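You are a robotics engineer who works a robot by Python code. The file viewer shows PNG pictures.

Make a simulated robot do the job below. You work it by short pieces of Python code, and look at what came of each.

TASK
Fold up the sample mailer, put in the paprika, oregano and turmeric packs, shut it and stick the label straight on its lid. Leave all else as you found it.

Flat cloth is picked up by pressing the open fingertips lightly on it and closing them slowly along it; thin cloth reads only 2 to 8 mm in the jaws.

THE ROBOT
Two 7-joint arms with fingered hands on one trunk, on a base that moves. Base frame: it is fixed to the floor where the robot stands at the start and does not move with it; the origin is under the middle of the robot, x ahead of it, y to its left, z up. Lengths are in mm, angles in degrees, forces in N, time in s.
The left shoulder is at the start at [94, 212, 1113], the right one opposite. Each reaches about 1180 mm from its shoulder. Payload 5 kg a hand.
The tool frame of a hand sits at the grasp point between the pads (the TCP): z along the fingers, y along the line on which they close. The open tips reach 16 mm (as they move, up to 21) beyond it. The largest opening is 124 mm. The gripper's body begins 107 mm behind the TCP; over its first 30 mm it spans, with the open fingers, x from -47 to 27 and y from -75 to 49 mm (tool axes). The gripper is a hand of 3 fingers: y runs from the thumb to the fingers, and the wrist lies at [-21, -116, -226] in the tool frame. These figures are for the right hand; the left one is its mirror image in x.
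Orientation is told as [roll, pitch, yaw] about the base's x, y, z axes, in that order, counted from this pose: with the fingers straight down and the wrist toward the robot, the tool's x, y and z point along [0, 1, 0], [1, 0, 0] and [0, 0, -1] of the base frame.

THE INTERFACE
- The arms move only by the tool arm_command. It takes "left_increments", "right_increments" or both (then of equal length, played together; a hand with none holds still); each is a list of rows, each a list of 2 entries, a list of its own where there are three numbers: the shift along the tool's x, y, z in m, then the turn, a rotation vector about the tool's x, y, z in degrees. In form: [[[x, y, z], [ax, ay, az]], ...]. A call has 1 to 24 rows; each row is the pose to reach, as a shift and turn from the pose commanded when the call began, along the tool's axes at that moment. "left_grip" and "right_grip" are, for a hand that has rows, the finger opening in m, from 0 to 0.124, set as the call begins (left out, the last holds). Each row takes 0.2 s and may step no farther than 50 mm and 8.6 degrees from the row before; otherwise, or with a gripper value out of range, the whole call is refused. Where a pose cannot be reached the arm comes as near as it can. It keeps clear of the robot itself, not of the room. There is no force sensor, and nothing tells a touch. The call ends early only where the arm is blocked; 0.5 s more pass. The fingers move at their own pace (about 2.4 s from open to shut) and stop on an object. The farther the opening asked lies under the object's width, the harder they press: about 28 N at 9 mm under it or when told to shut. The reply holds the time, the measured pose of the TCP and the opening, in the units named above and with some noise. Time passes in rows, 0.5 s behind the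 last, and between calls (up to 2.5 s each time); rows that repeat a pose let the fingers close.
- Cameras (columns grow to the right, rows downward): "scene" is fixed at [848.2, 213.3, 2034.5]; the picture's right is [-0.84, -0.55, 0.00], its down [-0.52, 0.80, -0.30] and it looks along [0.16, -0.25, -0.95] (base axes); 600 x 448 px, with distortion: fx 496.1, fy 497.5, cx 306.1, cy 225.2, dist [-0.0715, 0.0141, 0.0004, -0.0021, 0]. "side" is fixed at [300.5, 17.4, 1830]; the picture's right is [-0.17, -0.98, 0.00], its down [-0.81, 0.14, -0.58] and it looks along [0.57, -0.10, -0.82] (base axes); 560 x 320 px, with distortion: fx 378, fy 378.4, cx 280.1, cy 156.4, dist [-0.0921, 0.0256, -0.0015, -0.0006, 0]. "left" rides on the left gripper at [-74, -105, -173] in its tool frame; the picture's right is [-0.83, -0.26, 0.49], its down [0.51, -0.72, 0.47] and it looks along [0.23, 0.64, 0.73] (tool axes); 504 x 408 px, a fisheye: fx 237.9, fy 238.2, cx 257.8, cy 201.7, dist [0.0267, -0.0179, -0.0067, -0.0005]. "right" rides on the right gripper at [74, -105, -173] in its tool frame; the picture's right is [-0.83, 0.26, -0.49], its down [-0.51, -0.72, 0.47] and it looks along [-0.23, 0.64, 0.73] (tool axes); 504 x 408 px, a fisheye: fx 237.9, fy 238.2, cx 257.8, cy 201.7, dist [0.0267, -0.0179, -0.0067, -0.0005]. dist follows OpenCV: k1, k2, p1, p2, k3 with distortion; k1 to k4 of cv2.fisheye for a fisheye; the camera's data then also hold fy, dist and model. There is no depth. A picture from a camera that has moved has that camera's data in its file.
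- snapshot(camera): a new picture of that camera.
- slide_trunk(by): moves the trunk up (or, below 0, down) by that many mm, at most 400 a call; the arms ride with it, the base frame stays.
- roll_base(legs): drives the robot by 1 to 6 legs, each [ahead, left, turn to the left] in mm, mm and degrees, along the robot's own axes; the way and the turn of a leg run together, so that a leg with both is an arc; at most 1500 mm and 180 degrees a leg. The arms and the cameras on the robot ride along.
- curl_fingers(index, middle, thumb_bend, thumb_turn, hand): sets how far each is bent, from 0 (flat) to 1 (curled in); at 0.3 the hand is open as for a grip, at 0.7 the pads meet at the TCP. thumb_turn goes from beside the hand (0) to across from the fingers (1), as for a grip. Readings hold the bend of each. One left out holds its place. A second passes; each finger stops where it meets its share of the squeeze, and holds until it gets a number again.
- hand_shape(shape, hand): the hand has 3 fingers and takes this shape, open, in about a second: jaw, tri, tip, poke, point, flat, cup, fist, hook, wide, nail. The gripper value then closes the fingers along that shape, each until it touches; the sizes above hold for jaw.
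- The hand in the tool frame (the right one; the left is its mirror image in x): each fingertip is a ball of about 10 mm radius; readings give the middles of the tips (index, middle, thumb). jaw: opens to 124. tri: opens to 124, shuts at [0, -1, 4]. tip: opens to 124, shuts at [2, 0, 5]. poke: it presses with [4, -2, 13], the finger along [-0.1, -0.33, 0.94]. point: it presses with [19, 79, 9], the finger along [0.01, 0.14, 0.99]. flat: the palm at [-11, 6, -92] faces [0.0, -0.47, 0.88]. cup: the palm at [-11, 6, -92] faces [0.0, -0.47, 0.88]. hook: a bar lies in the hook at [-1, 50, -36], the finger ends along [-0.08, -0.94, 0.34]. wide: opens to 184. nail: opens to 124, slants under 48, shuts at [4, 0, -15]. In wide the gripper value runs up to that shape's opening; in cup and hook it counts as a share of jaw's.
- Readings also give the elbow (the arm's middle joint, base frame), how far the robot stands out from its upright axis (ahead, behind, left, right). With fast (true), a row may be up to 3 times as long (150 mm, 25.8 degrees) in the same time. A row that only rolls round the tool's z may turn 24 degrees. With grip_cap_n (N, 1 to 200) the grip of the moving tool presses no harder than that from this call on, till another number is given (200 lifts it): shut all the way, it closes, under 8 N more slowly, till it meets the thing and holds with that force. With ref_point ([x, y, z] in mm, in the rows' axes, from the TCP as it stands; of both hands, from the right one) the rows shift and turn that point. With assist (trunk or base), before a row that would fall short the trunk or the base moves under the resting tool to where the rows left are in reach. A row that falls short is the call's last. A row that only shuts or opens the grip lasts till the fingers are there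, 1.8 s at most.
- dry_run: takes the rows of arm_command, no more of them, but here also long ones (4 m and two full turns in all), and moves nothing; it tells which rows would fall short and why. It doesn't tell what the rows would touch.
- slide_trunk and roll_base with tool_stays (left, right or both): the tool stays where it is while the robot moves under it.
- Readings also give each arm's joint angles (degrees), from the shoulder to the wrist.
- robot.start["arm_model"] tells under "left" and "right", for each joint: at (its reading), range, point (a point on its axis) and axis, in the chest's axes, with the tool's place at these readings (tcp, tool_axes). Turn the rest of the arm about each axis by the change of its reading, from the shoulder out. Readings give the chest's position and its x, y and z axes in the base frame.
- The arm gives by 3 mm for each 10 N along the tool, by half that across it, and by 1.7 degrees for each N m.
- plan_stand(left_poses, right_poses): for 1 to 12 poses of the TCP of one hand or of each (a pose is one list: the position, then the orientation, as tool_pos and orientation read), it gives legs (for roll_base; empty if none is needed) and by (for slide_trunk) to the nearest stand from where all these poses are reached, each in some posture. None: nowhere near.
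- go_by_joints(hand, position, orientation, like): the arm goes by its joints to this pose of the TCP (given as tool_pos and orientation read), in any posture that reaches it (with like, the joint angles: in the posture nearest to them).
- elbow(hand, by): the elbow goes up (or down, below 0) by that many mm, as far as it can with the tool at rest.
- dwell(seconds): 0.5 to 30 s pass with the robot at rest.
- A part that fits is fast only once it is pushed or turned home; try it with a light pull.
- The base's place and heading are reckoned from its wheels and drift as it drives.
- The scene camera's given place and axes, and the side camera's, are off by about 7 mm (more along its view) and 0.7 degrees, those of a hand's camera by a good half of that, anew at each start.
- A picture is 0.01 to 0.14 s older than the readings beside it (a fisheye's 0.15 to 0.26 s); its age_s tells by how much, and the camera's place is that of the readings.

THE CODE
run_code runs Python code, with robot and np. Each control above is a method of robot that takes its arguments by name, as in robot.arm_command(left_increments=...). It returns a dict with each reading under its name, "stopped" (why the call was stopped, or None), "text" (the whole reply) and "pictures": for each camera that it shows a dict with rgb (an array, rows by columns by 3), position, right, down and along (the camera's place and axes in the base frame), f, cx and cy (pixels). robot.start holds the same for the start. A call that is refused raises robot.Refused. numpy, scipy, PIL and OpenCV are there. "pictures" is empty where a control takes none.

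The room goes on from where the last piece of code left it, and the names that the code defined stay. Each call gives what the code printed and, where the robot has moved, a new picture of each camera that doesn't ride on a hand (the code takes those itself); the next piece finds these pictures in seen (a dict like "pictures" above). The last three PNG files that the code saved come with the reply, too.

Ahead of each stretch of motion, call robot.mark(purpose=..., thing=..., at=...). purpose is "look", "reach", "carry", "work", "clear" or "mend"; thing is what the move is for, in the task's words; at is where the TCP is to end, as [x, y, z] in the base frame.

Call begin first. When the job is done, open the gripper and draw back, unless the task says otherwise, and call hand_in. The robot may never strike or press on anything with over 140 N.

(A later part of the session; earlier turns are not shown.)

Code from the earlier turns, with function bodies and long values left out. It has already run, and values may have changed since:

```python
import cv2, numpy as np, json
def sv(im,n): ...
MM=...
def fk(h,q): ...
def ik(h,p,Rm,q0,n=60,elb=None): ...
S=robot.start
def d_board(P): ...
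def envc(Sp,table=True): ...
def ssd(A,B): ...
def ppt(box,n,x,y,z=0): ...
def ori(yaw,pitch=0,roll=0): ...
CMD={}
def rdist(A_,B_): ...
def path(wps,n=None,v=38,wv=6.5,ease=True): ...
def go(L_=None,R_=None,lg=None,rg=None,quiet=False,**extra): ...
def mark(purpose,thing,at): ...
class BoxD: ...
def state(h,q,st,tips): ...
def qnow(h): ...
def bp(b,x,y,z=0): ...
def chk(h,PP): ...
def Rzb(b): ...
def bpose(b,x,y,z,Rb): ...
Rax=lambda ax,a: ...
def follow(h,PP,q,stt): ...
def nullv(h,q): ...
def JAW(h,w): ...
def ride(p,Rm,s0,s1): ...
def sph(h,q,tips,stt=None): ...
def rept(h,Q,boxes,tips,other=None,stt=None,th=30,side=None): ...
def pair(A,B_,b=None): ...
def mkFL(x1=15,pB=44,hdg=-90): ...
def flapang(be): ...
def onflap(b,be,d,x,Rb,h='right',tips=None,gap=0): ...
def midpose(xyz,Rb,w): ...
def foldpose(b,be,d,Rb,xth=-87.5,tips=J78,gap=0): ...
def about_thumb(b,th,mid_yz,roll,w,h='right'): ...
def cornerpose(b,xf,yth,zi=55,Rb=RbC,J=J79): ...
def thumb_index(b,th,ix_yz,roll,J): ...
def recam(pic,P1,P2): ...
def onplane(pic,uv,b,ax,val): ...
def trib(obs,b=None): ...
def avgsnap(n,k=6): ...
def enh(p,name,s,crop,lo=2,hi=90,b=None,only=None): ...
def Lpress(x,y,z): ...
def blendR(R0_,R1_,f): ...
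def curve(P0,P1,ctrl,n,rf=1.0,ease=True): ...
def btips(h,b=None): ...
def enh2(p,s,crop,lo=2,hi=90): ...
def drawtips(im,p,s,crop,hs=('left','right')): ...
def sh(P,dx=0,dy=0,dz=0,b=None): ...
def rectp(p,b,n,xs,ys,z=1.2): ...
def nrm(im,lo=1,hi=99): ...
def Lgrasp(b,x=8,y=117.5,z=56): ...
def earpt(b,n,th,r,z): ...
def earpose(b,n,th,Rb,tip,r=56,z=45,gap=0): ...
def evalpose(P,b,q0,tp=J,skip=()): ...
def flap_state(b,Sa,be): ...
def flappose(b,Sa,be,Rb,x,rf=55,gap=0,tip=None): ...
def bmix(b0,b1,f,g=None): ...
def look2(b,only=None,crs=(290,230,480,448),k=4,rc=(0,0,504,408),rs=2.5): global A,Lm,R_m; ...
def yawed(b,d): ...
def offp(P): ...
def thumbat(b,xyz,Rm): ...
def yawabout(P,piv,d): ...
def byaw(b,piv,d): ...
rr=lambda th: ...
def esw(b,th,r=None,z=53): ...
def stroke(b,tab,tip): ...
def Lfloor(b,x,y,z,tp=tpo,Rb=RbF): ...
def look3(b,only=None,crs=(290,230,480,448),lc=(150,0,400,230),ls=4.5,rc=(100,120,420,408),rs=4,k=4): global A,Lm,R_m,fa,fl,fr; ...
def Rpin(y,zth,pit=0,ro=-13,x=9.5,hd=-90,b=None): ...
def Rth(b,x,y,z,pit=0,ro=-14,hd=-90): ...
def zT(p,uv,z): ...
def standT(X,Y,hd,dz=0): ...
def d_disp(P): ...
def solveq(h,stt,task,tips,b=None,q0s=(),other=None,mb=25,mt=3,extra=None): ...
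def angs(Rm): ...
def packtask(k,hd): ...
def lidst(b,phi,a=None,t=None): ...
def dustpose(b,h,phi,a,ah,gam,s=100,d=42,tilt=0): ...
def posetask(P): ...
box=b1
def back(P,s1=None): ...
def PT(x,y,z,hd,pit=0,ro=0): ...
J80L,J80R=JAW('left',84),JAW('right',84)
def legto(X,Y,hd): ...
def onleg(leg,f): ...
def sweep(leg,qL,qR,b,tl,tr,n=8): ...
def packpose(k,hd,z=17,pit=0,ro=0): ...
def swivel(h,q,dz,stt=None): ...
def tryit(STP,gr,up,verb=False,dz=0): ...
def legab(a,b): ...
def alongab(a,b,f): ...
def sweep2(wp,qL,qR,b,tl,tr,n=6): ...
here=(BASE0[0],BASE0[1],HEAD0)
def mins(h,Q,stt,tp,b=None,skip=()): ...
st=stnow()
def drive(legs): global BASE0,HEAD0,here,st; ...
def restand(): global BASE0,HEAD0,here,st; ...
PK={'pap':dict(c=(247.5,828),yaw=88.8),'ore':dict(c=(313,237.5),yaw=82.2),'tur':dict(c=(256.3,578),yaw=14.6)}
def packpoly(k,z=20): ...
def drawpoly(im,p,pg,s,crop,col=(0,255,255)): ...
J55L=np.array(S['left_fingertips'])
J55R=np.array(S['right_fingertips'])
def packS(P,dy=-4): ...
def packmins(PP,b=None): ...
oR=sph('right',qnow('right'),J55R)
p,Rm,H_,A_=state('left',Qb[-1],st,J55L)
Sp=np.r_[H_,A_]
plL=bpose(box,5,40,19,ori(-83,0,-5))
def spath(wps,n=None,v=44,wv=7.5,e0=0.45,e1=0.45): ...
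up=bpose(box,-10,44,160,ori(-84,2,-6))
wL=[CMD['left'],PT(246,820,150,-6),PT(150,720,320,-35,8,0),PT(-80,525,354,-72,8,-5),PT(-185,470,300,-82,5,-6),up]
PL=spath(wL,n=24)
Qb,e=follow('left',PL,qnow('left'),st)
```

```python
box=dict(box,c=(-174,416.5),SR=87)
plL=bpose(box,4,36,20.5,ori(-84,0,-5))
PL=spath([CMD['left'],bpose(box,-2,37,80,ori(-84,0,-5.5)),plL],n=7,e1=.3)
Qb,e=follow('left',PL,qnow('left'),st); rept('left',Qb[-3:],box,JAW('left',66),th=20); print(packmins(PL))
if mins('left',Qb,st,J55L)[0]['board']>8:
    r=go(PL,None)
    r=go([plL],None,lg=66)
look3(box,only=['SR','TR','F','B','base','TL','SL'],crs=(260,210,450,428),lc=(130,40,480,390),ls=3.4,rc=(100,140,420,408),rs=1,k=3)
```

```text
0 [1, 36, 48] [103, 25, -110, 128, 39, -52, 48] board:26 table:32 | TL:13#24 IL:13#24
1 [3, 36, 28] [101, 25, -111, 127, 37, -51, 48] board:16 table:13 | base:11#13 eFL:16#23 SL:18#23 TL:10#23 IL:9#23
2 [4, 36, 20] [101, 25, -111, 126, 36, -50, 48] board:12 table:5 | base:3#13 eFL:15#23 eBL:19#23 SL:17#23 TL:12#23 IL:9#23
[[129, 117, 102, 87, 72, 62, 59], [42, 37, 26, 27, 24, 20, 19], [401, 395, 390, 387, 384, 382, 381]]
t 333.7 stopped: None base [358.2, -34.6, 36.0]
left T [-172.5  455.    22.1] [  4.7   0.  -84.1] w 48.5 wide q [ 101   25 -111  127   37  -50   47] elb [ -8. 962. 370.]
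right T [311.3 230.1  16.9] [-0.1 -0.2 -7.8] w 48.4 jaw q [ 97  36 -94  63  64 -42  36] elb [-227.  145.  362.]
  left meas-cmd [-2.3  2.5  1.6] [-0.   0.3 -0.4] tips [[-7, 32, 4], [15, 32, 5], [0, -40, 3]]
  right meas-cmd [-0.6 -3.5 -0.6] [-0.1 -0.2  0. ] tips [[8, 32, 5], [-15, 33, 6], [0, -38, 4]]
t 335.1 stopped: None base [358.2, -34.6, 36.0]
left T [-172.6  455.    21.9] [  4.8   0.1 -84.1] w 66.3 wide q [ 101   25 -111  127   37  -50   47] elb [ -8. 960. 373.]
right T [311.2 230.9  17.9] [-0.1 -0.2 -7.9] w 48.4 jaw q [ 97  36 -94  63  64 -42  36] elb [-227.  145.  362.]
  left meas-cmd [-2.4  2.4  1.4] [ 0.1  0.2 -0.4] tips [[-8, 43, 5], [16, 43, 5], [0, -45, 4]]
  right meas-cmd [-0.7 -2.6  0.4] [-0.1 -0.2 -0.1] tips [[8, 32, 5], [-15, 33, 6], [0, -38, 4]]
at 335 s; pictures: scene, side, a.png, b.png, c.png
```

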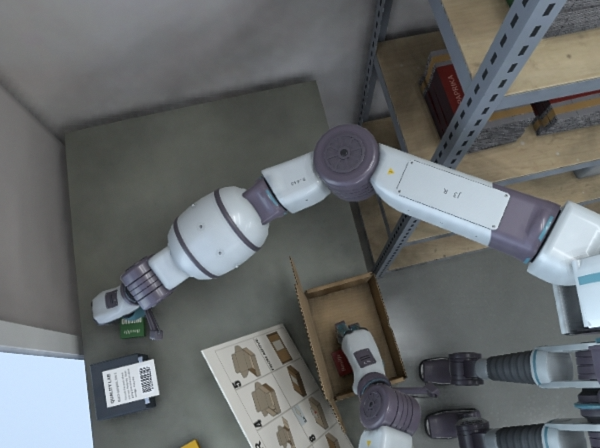

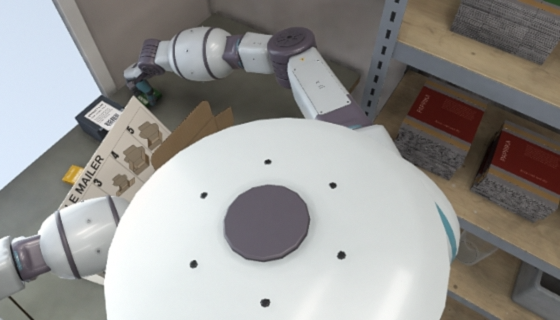

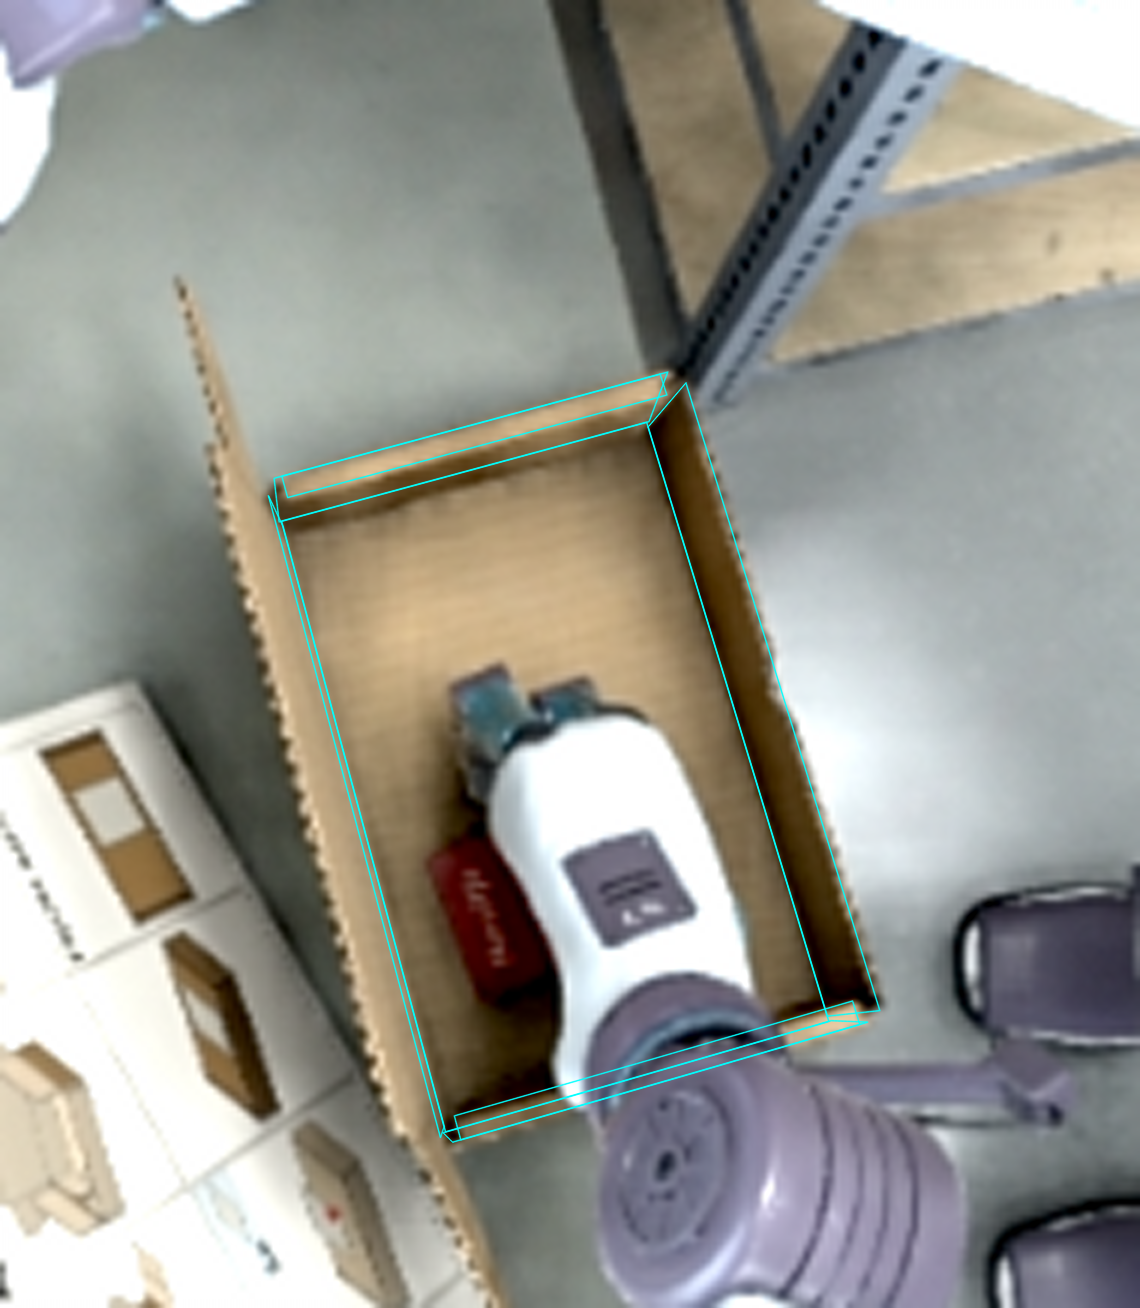

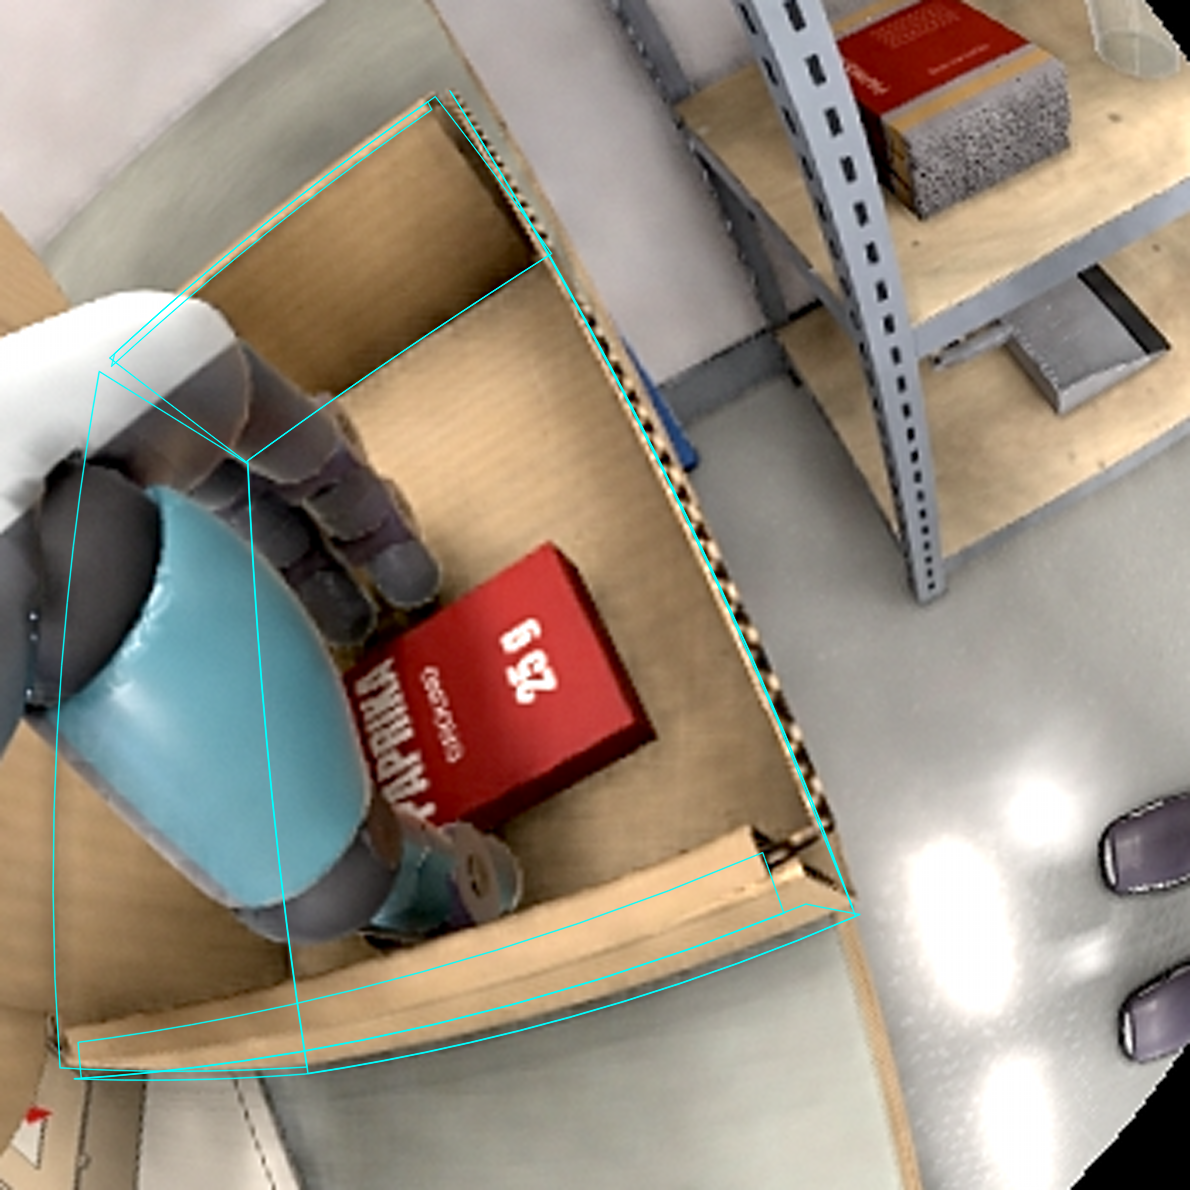

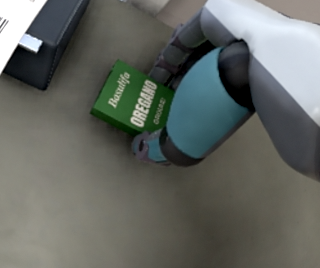

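```python
PK['tur']=dict(c=(260.5,580.4),yaw=14.6); gT=packpose('tur',-75.4,z=17.5)
J66=JAW('left',66)
wT=[CMD['left'],bpose(box,-2,34,110,ori(-84,0,-6)),PT(-185,465,280,-83,4,-7),PT(-90,515,345,-80,7,-5),PT(130,580,335,-76,4,0),sh(gT,dx=-12,dz=170)]
PL=spath(wT); print(len(PL),chk('left',PL))
PL2=spath([PL[-1],sh(gT,dz=70),gT],e1=.3)
Qc,e=follow('left',PL+PL2,qnow('left'),st); print(e); rept('left',Qc,box,J66,other=oR,th=30); print(mins('left',Qc[len(PL):],st,J80L))
```

```text
21 (42, np.float64(1.7))
0.2769879359882092
0 [3, 35, 39] [102, 25, -110, 128, 38, -51, 48] board:21 table:24 | base:22#13 eFL:21#23 eBL:24#24 SL:19#23 TL:11#23 IL:11#23
1 [0, 34, 74] [105, 25, -109, 130, 41, -53, 48] board:40 | eFL:29#25 SL:27#25 TL:19#25 IL:19#25
2 [-2, 34, 116] [109, 25, -106, 132, 46, -54, 48]  | 
3 [-5, 35, 157] [112, 25, -104, 134, 50, -55, 49]  | 
4 [-7, 38, 199] [116, 26, -101, 136, 54, -56, 49]  | 
5 [-10, 42, 241] [120, 27, -98, 137, 59, -56, 48]  | 
6 [-11, 49, 282] [123, 29, -95, 138, 64, -56, 47]  | 
7 [11, 64, 314] [126, 34, -93, 137, 70, -54, 43]  | 
8 [44, 80, 334] [127, 38, -93, 135, 76, -51, 36]  | 
9 [81, 96, 345] [127, 42, -93, 132, 80, -50, 29]  | 
10 [120, 112, 345] [126, 44, -94, 128, 85, -49, 22]  | 
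11 [159, 126, 344] [125, 46, -94, 124, 89, -49, 15]  | 
12 [199, 140, 342] [124, 47, -94, 119, 94, -49, 8]  | 
13 [239, 151, 340] [123, 47, -94, 114, 98, -50, 2]  | 
14 [280, 160, 337] [122, 46, -93, 108, 101, -51, -4]  | 
15 [321, 162, 331] [120, 44, -93, 101, 104, -53, -9]  | 
16 [354, 161, 306] [118, 42, -93, 95, 105, -53, -13]  | 
17 [380, 161, 272] [116, 40, -94, 91, 105, -52, -17]  | 
18 [401, 161, 236] [113, 39, -95, 87, 105, -51, -20]  | 
19 [416, 161, 205] [111, 37, -95, 84, 105, -50, -22]  | 
20 [424, 161, 187] [110, 36, -95, 82, 105, -50, -24]  | 
21 [427, 161, 170] [109, 36, -96, 81, 104, -49, -24]  | 
22 [432, 161, 138] [107, 35, -96, 79, 104, -47, -26]  | 
23 [435, 161, 98] [104, 34, -96, 77, 104, -45, -28]  | 
24 [436, 161, 59] [101, 34, -97, 76, 104, -43, -30] table:44 | 
25 [436, 161, 29] [99, 33, -97, 74, 104, -42, -32] board:38 table:14 | 
26 [435, 161, 17] [98, 33, -97, 73, 104, -41, -32] board:34 table:2 | 
({'shelf': 727, 'board': 34, 'wall': 143, 'box': 242, 'disp': 46}, 'qmin', [98, 33, -97, 73, 104, -49, -32], 'qmax', [109, 36, -96, 81, 104, -41, -24])
at 335 s; pictures: none, as the robot has not moved
```

```python
mark('reach','turmeric pack',gT[0])
r=go(PL,None)
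Lm=avgsnap('left',6); Llab1=Lm
im=enh2(Lm,2.5,(0,0,504,408),1,97); drawpoly(im,Lm,packpoly('tur'),2.5,(0,0)); sv(im,'b.png')
```

```text
t 339.8 stopped: None base [358.2, -34.6, 36.0]
left T [246.9 580.4 187. ] [ -0.2  -0.1 -75.7] w 66.3 wide q [109  37 -94  82 105 -50 -24] elb [ -25. 1051.  452.]
right T [311.3 230.9  18.3] [-0.1 -0.2 -7.8] w 48.4 jaw q [ 97  36 -94  63  64 -42  36] elb [-225.  145.  361.]
  left meas-cmd [-1.6  0.  -0.5] [-0.1  0.2 -0.3] tips [[-8, 43, 5], [16, 43, 5], [0, -45, 4]]
  right meas-cmd [-0.7 -2.7  0.8] [-0.1 -0.2  0. ] tips [[8, 32, 5], [-15, 33, 6], [0, -38, 4]]
at 340 s; pictures: scene, side, b.png
```

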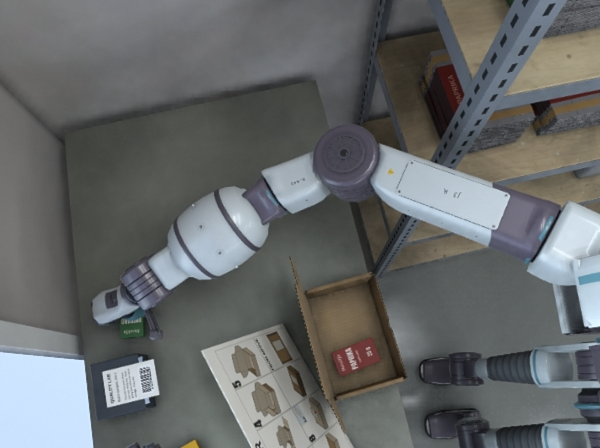

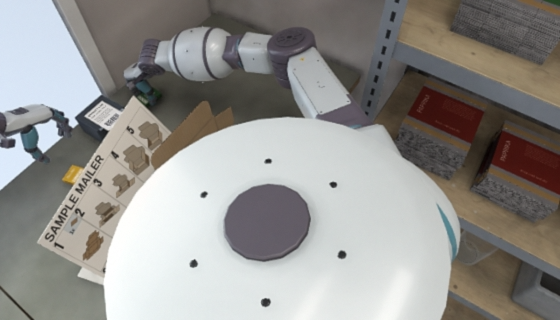

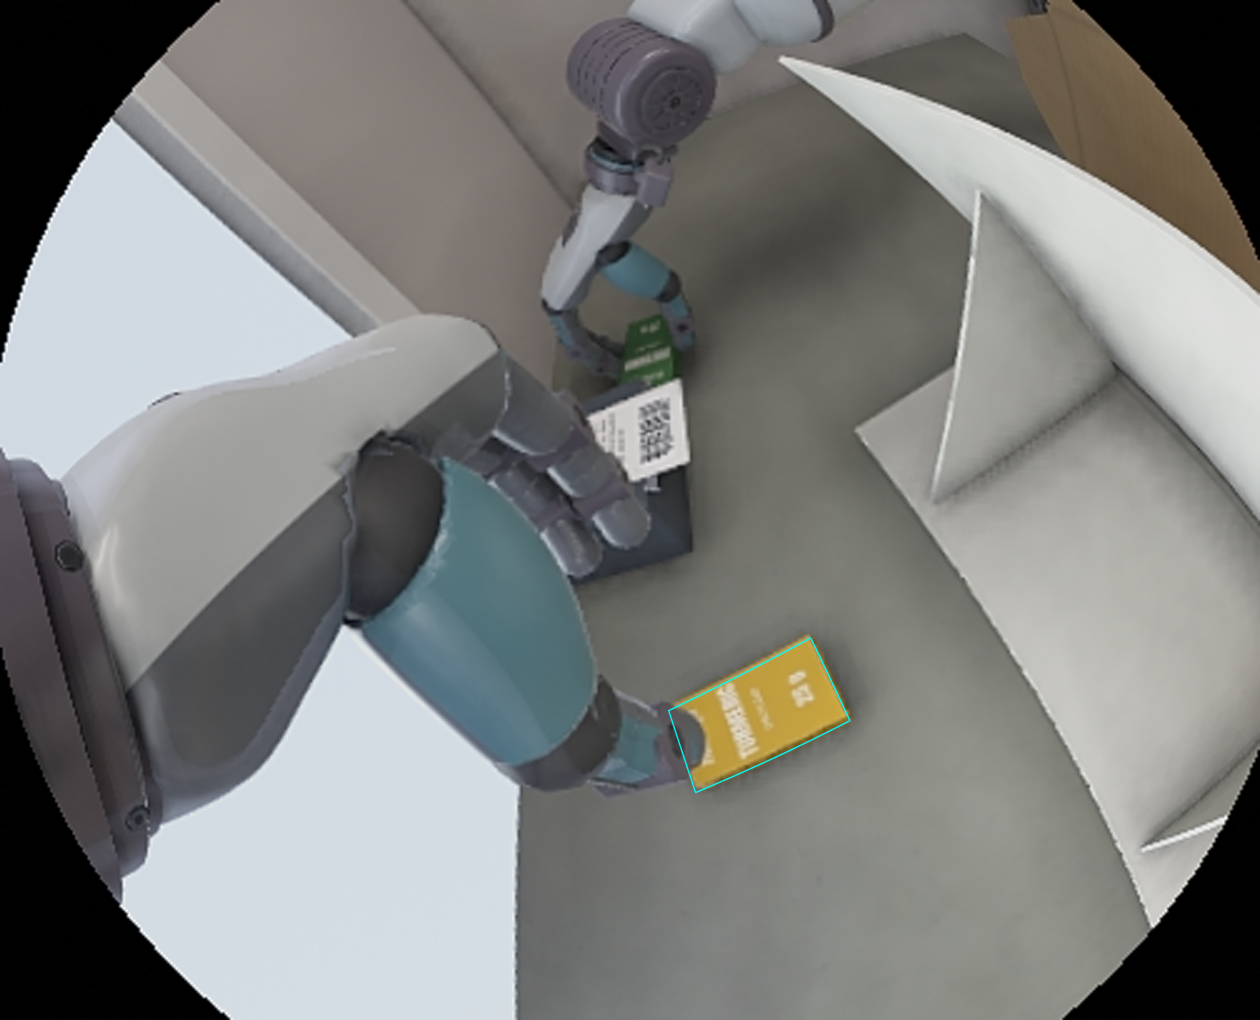

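```python
PK['tur']=dict(c=(261.5,578.5),yaw=14.6); gT=packpose('tur',-75.4,z=16.5); gT=(gT[0]+Rax('z',-75.4)@[2,0,0],gT[1])
PL2=spath([CMD['left'],sh(gT,dz=70),gT],e1=.3)
r=go(PL2,None,lg=84)
r=go([gT],None,lg=0,grip_cap_n=12)
Lm=avgsnap('left',6); Llab2=Lm
sv(enh2(Lm,2.5,(0,0,504,408),1,97),'b.png')
```

```text
t 341.5 stopped: None base [358.1, -34.6, 36.0]
left T [257.7 578.1  14.4] [ -0.2  -0.1 -75.7] w 83.1 wide q [ 98  32 -96  73 104 -41 -33] elb [ -26. 1017.  362.]
right T [311.2 230.6  16.4] [-0.1 -0.1 -7.8] w 48.4 jaw q [ 97  36 -94  63  64 -42  36] elb [-225.  145.  361.]
  left meas-cmd [-4.3  1.5 -2.1] [-0.1  0.2 -0.3] tips [[-9, 53, 5], [15, 50, 5], [0, -54, 4]]
  right meas-cmd [-0.8 -2.9 -1.1] [-0.1 -0.1  0. ] tips [[8, 32, 5], [-15, 33, 6], [0, -38, 4]]
t 343.5 stopped: None base [358.1, -34.6, 36.0]
left T [258.1 578.3  14.6] [ -0.1  -0.1 -75.7] w 51.0 wide q [ 98  32 -96  73 103 -41 -33] elb [ -24. 1019.  363.]
right T [312.  230.4  17.9] [-0.1 -0.2 -7.8] w 47.9 jaw q [ 97  36 -94  63  64 -42  36] elb [-225.  145.  361.]
  left meas-cmd [-3.9  1.7 -1.9] [-0.1  0.1 -0.3] tips [[-8, 34, 4], [15, 33, 4], [0, -39, 3]]
  right meas-cmd [ 0.  -3.2  0.4] [-0.1 -0.2  0. ] tips [[8, 32, 5], [-15, 33, 6], [0, -36, 3]]
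at 343 s; pictures: scene, side, b.png
```

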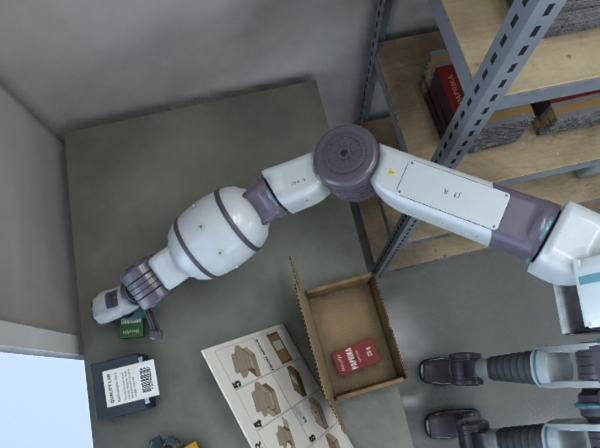

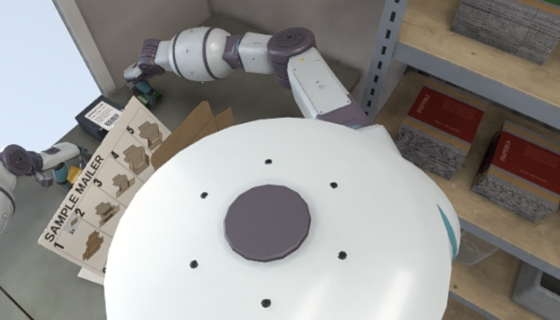

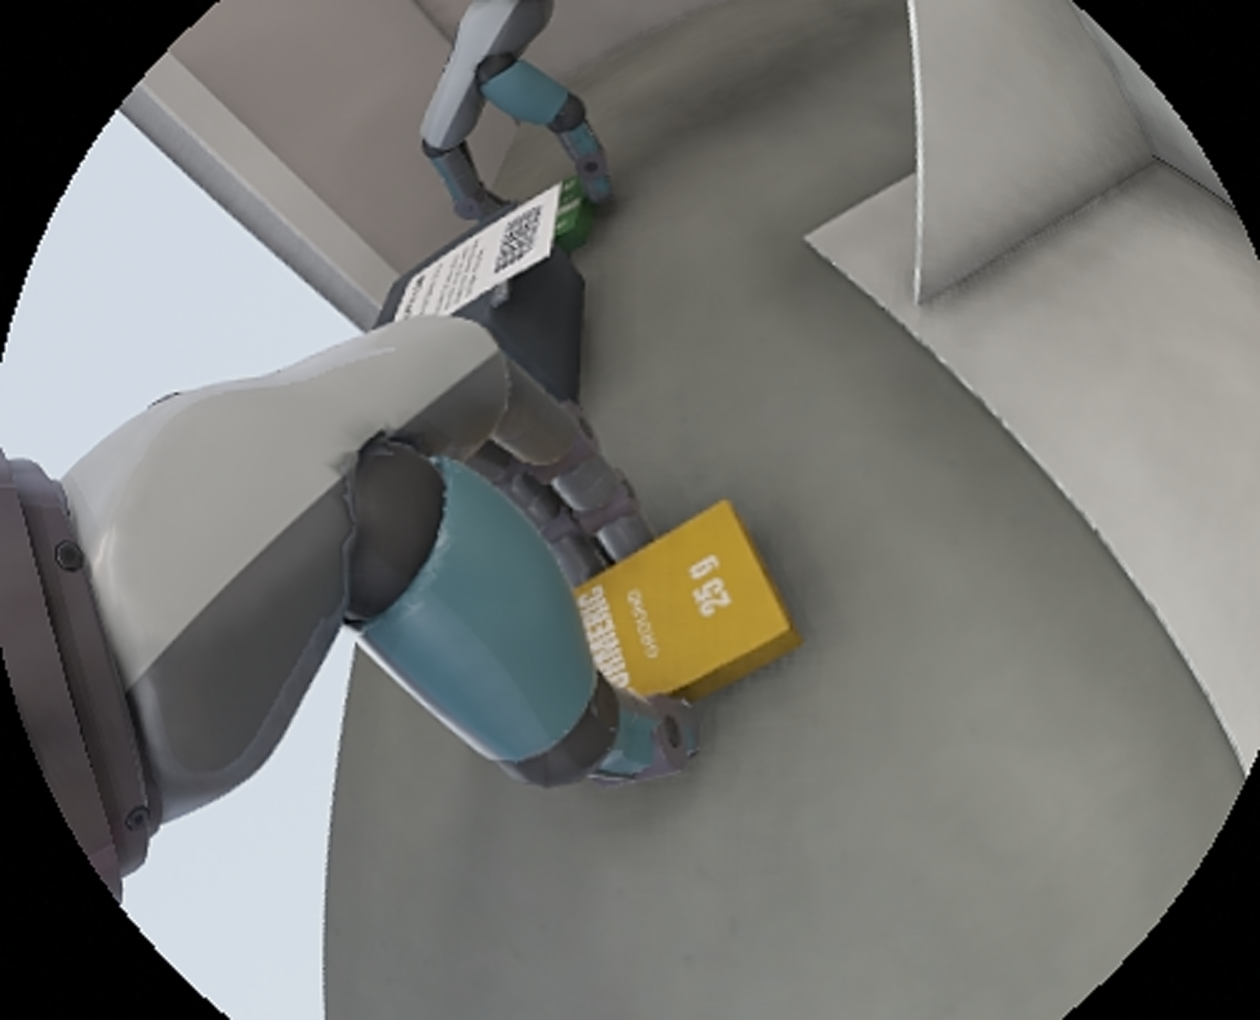

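```python
box=dict(box,B=86.5,F=85.5,dL=10.3,dR=-2.2,lid=-1,tuck=0)
J0L,J0R=JAW('left',3),JAW('right',3); J60L=JAW('left',60)
def lidpt(b,phi,s,y,gap=0,n='lid',t=None):
    bb=lidst(b,phi,90,t); return ppt(bb,n,154+s,y,-11.2-gap)
def Llid(b,phi,s=72,y=25,gap=0,hd=-84,ro=0):
    Rm=Rzb(b)@ori(hd,0,ro); return lidpt(b,phi,s,y,gap)-Rm@((J60L[0]+J60L[2])/2),Rm
def Rsock(b,phi,t,y=10,hd=-12,pit=45):
    Rm=Rzb(b)@ori(hd,pit,0); return ppt(lidst(b,phi,90,t),'tuck',374,y,0)-Rm@np.array([-2,0,9.5]),Rm
KEY={'right':[('place',bpose(box,5,-36,20.5,ori(-88,0,-5)),box),('pin0',*dustpose(box,'right',93,25,40,20)),('pin90',*dustpose(box,'right',93,93,85,20)),('phi52',*dustpose(box,'right',52,93,85,18)),('sock0',Rsock(box,48,0),lidst(box,48,90,0)),('sock1',Rsock(box,38,100),lidst(box,38,90,100))],
     'left':[('place',bpose(box,5,2,41,ori(-88,0,0)),box),('pin0',*dustpose(box,'left',93,30,42,20)),('pin90',*dustpose(box,'left',93,93,85,20)),('phi52',*dustpose(box,'left',52,93,85,18)),('lid',Llid(box,48),lidst(box,48,90,0))]}
def family(h,P,stt,q0):
    q,e=ik(h,stt[1].T@(P[0]-stt[0]),stt[1].T@P[1],q0,n=150)
    if e>1: return []
    out=[q]; p,Rm,_,_=fk(h,q)
    for sg in (1,-1):
        q1=q.copy(); n0=nullv(h,q)*sg
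        for i in range(40):
            n=nullv(h,q1); n=n*np.sign(n@n0); q2,e=ik(h,p,Rm,q1+6*n)
            if e>1 or np.linalg.norm(q2-q1)<3: break
            q1=q2; n0=n; out.append(q1)
    return out
def evalstand(S3,verb=True):
    stt=standT(*S3)
    for h in ('right','left'):
        q0=np.array([81,12,-64,82,19,-96,102.]) if h=='right' else np.array([90,55,-80,100,65,-50,10.])
        for nm,P,bb in KEY[h]:
            F=family(h,P,stt,q0); ok=[]
            for q in F:
                p,Rm,H_,A_=state(h,q,stt,JAW(h,30)); Sp=A_[2:]; e=envc(Sp); m=min(e['shelf'],e['board'],e['table'],BoxD(bb).d(Sp).min()); lim=min((q-MM[h]['rng'][:,0]).min(),(MM[h]['rng'][:,1]-q).min())
                if m>25 and lim>7: ok.append((A_[8,2],m,q))
            if ok:
                z=[o[0] for o in ok]; mid=sorted(ok,key=lambda o:o[0])[len(ok)//2]; print('  ',h,nm,'elbow z',round(min(z)),round(max(z)),mid[2].round().astype(int).tolist(),round(mid[1]))
            else: print('  ',h,nm,'NONE',len(F))
for S3 in ((-836,958,-48),(-800,900,-42),(-800,900,-33),(-760,880,-38)):
    print(S3); evalstand(S3)
```

```text
(-836, 958, -48)
   right place elbow z 149 491 [88, 3, -81, 62, 30, -88, 101] 117
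   right pin0 elbow z 288 527 [98, 7, -68, 44, 66, -56, 32] 73
   right pin90 elbow z 215 593 [98, 8, -77, 63, 37, -80, 98] 139
   right phi52 elbow z 58 401 [66, 21, -53, 89, 2, -55, 116] 154
   right sock0 elbow z 39 613 [80, 36, -69, 110, 7, -36, 61] 66
   right sock1 elbow z 7 512 [64, 33, -63, 103, -6, -27, 60] 122
   left place elbow z 95 530 [74, 34, -54, 81, 62, -60, -5] 38
   left pin0 elbow z 144 580 [91, 57, -70, 89, 108, -61, -71] 88
   left pin90 elbow z 97 615 [73, 46, -45, 102, 57, -71, -11] 124
   left phi52 elbow z 6 565 [65, 43, -58, 118, 5, -76, -3] 111
   left lid elbow z 133 585 [80, 38, -52, 84, 64, -67, -1] 91
(-800, 900, -42)
   right place elbow z 89 528 [82, 13, -75, 80, 25, -98, 106] 103
   right pin0 elbow z 192 597 [82, 16, -44, 70, 43, -73, 38] 50
   right pin90 elbow z 151 639 [93, 19, -71, 82, 32, -92, 103] 52
   right phi52 elbow z 21 217 [48, 17, -31, 104, -6, -62, 101] 170
   right sock0 elbow z 11 197 [44, 18, -25, 123, 19, -52, 12] 194
   right sock1 elbow z -13 194 [37, 25, -33, 115, 10, -34, 21] 194
   left place elbow z 69 545 [75, 34, -60, 90, 61, -60, 0] 33
   left pin0 elbow z 124 591 [91, 56, -71, 97, 107, -60, -69] 84
   left pin90 elbow z 78 624 [81, 49, -58, 109, 60, -66, -4] 120
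   left phi52 elbow z -5 568 [67, 42, -64, 124, 4, -78, -1] 112
   left lid elbow z 106 604 [81, 38, -57, 92, 65, -67, 3] 78
(-800, 900, -33)
   right place elbow z 69 528 [77, 23, -68, 86, 23, -102, 106] 84
   right pin0 elbow z 166 594 [71, -13, 21, 78, -7, -89, 0] 143
   right pin90 elbow z 129 636 [75, 21, -42, 89, 12, -101, 88] 96
   right phi52 elbow z 10 186 [40, 18, -18, 109, -6, -63, 96] 169
   right sock0 elbow z 2 174 [37, 22, -15, 128, 18, -54, 12] 191
   right sock1 elbow z -18 181 [28, 26, -20, 120, 10, -35, 18] 200
   left place elbow z 88 546 [82, 25, -70, 83, 65, -57, -2] 39
   left pin0 elbow z 141 586 [93, 43, -72, 91, 106, -63, -70] 84
   left pin90 elbow z 93 644 [83, 37, -60, 103, 59, -68, -9] 126
   left phi52 elbow z 3 599 [72, 33, -70, 120, 5, -76, -3] 110
   left lid elbow z 126 613 [88, 28, -66, 86, 68, -63, 1] 90
(-760, 880, -38)
   right place elbow z 56 550 [82, 22, -77, 91, 28, -102, 112] 51
   right pin0 elbow z 148 237 [68, 9, -17, 83, 25, -88, 28] 76
   right pin90 elbow z 115 648 [70, 14, -38, 94, 6, -105, 83] 112
   right phi52 elbow z 2 156 [38, 16, -21, 113, -7, -64, 94] 168
   right sock0 elbow z -4 161 [36, 19, -18, 131, 18, -55, 11] 196
   right sock1 elbow z -21 170 [27, 25, -24, 123, 11, -36, 16] 205
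   left place elbow z 55 556 [79, 33, -70, 94, 61, -57, 7] 30
   left pin0 elbow z 126 611 [95, 54, -77, 102, 106, -57, -65] 82
   left pin90 elbow z 67 634 [90, 49, -72, 114, 60, -62, 3] 115
   left phi52 elbow z -10 592 [76, 40, -78, 128, 4, -82, 7] 146
   left lid elbow z 92 620 [80, 35, -58, 97, 62, -68, 7] 63
at 343 s; pictures: none, as the robot has not moved
```

```python
STF=(-834,955,-48); stF=standT(*STF); via=(-760,890,-28)
J55L=np.array(S['left_fingertips']); J55R=np.array(S['right_fingertips'])
GR=PT(312,562,360,-42,10,-10); GL=PT(150,830,340,-50,5,0)
PL=spath([CMD['left'],sh(CMD['left'],dx=-5,dy=10,dz=110),PT(215,720,290,-64,2,0),GL],n=15)
PR=spath([CMD['right'],sh(CMD['right'],dy=15,dz=110),PT(312,380,290,-22,5,-4),GR],n=15)
print(chk('left',PL),chk('right',PR))
QL,e=follow('left',PL,qnow('left'),st); QR,e2=follow('right',PR,qnow('right'),st); print(e,e2)
print(mins('left',QL,st,J55L)); print(mins('right',QR,st,J55R)); print([round(ssd(sph('left',a,J55L),sph('right',b,J55R))) for a,b in zip(QL,QR)]); print(np.min(packmins(PL),1),np.min(packmins(PR),1))
print(sweep2([here,via,STF],QL[-1],QR[-1],box,J55L,J55R,8))
for P in (GL,GR): p,Rm=ride(*P,st,stF); print(p.round(),angs(Rm).round())
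print(QL[-1].round(),QR[-1].round())
```

```text
(35, np.float64(3.6)) (38, np.float64(4.5))
0.2758314332905152 0.26565050319955336
({'shelf': 727, 'board': 38, 'wall': 142, 'box': 243, 'disp': 51}, 'qmin', [99, 33, -96, 74, 95, -54, -31], 'qmax', [125, 72, -95, 113, 104, -42, 5])
({'shelf': 36, 'board': 85, 'wall': 63, 'box': 51, 'disp': 79}, 'qmin', [98, 15, -94, 64, 50, -90, 36], 'qmax', [118, 38, -90, 84, 66, -44, 99])
[194, 194, 192, 188, 181, 175, 169, 163, 155, 144, 135, 126, 120, 118, 117]
[105 286  98] [147 337  42]
{'left': [483, 64, 252, 120, 324], 'right': [98, 76, 92, 42, 341]}
[-167.  649.  340.] [-86.   5.  -0.]
[-194.  337.  360.] [-78.  10. -10.]
[125.  72. -95. 113.  95. -54.   5.] [118.  15. -90.  81.  50. -90.  99.]
at 343 s; pictures: none, as the robot has not moved
```

```python
mark('carry','oregano and turmeric packs',bp(box,5,-36,20))
r=go(PL,PR)
Lm=avgsnap('left',3); R_m=avgsnap('right',6); Rlab3=R_m; Lh,Rh=Lm,R_m
if S['left_grip_width']>40 and S['right_grip_width']>40:
    legs=[np.round(legab(here,via),1).tolist(),np.round(legab(via,STF),1).tolist()]; print(legs)
    r=drive(legs)
look3(box,only=['SR','TR','F','B','base','TL','SL','lid','tuck','dR','dL'],crs=(260,210,450,428),lc=(130,20,504,390),ls=3.2,rc=(0,130,330,408),rs=3.8,k=6)
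```

```text
t 347.0 stopped: None base [358.2, -34.6, 36.0]
left T [147.5 830.4 340.2] [ -0.2  -5.1 -50.2] w 49.4 wide q [122  72 -92 113  95 -55   4] elb [-210. 1280.  495.]
right T [310.8 561.1 358.3] [ 10.2  -9.9 -43.8] w 48.4 jaw q [118  15 -90  81  50 -90  99] elb [-128.  287.  524.]
  left meas-cmd [-2.5  0.4  0.2] [-0.2  0.1 -0.2] tips [[-8, 34, 4], [14, 32, 4], [0, -38, 3]]
  right meas-cmd [-1.2 -0.9 -1.7] [-0.  -0.1 -0. ] tips [[8, 32, 5], [-15, 33, 6], [0, -36, 3]]
[[-249.7, 126.7, -16.0], [-98.8, 5.7, -20.0]]
t 350.7 stopped: None base [-14.4, -46.8, -0.6]
left T [-165.8  643.2  339.3] [ -0.2  -4.9 -87. ] w 49.4 wide q [122  72 -92 113  95 -55   4] elb [-183. 1214.  490.]
right T [-195.9  330.   358.6] [ 10.1  -9.8 -80.4] w 48.3 jaw q [118  15 -90  81  50 -90  99] elb [-709.  366.  522.]
  left meas-cmd [-1.7  1.4 -0.7] [ 0.1  0.2 -0.4] tips [[-8, 34, 4], [14, 32, 4], [0, -38, 3]]
  right meas-cmd [-2.  -0.1 -1.4] [ 0.   0.1 -0. ] tips [[8, 32, 5], [-15, 33, 6], [0, -36, 3]]
None (np.float64(-827.3184488144394), np.float64(955.1029741720602), np.float64(-48.60864187629237))
at 351 s; pictures: scene, side, a.png, b.png, c.png
```

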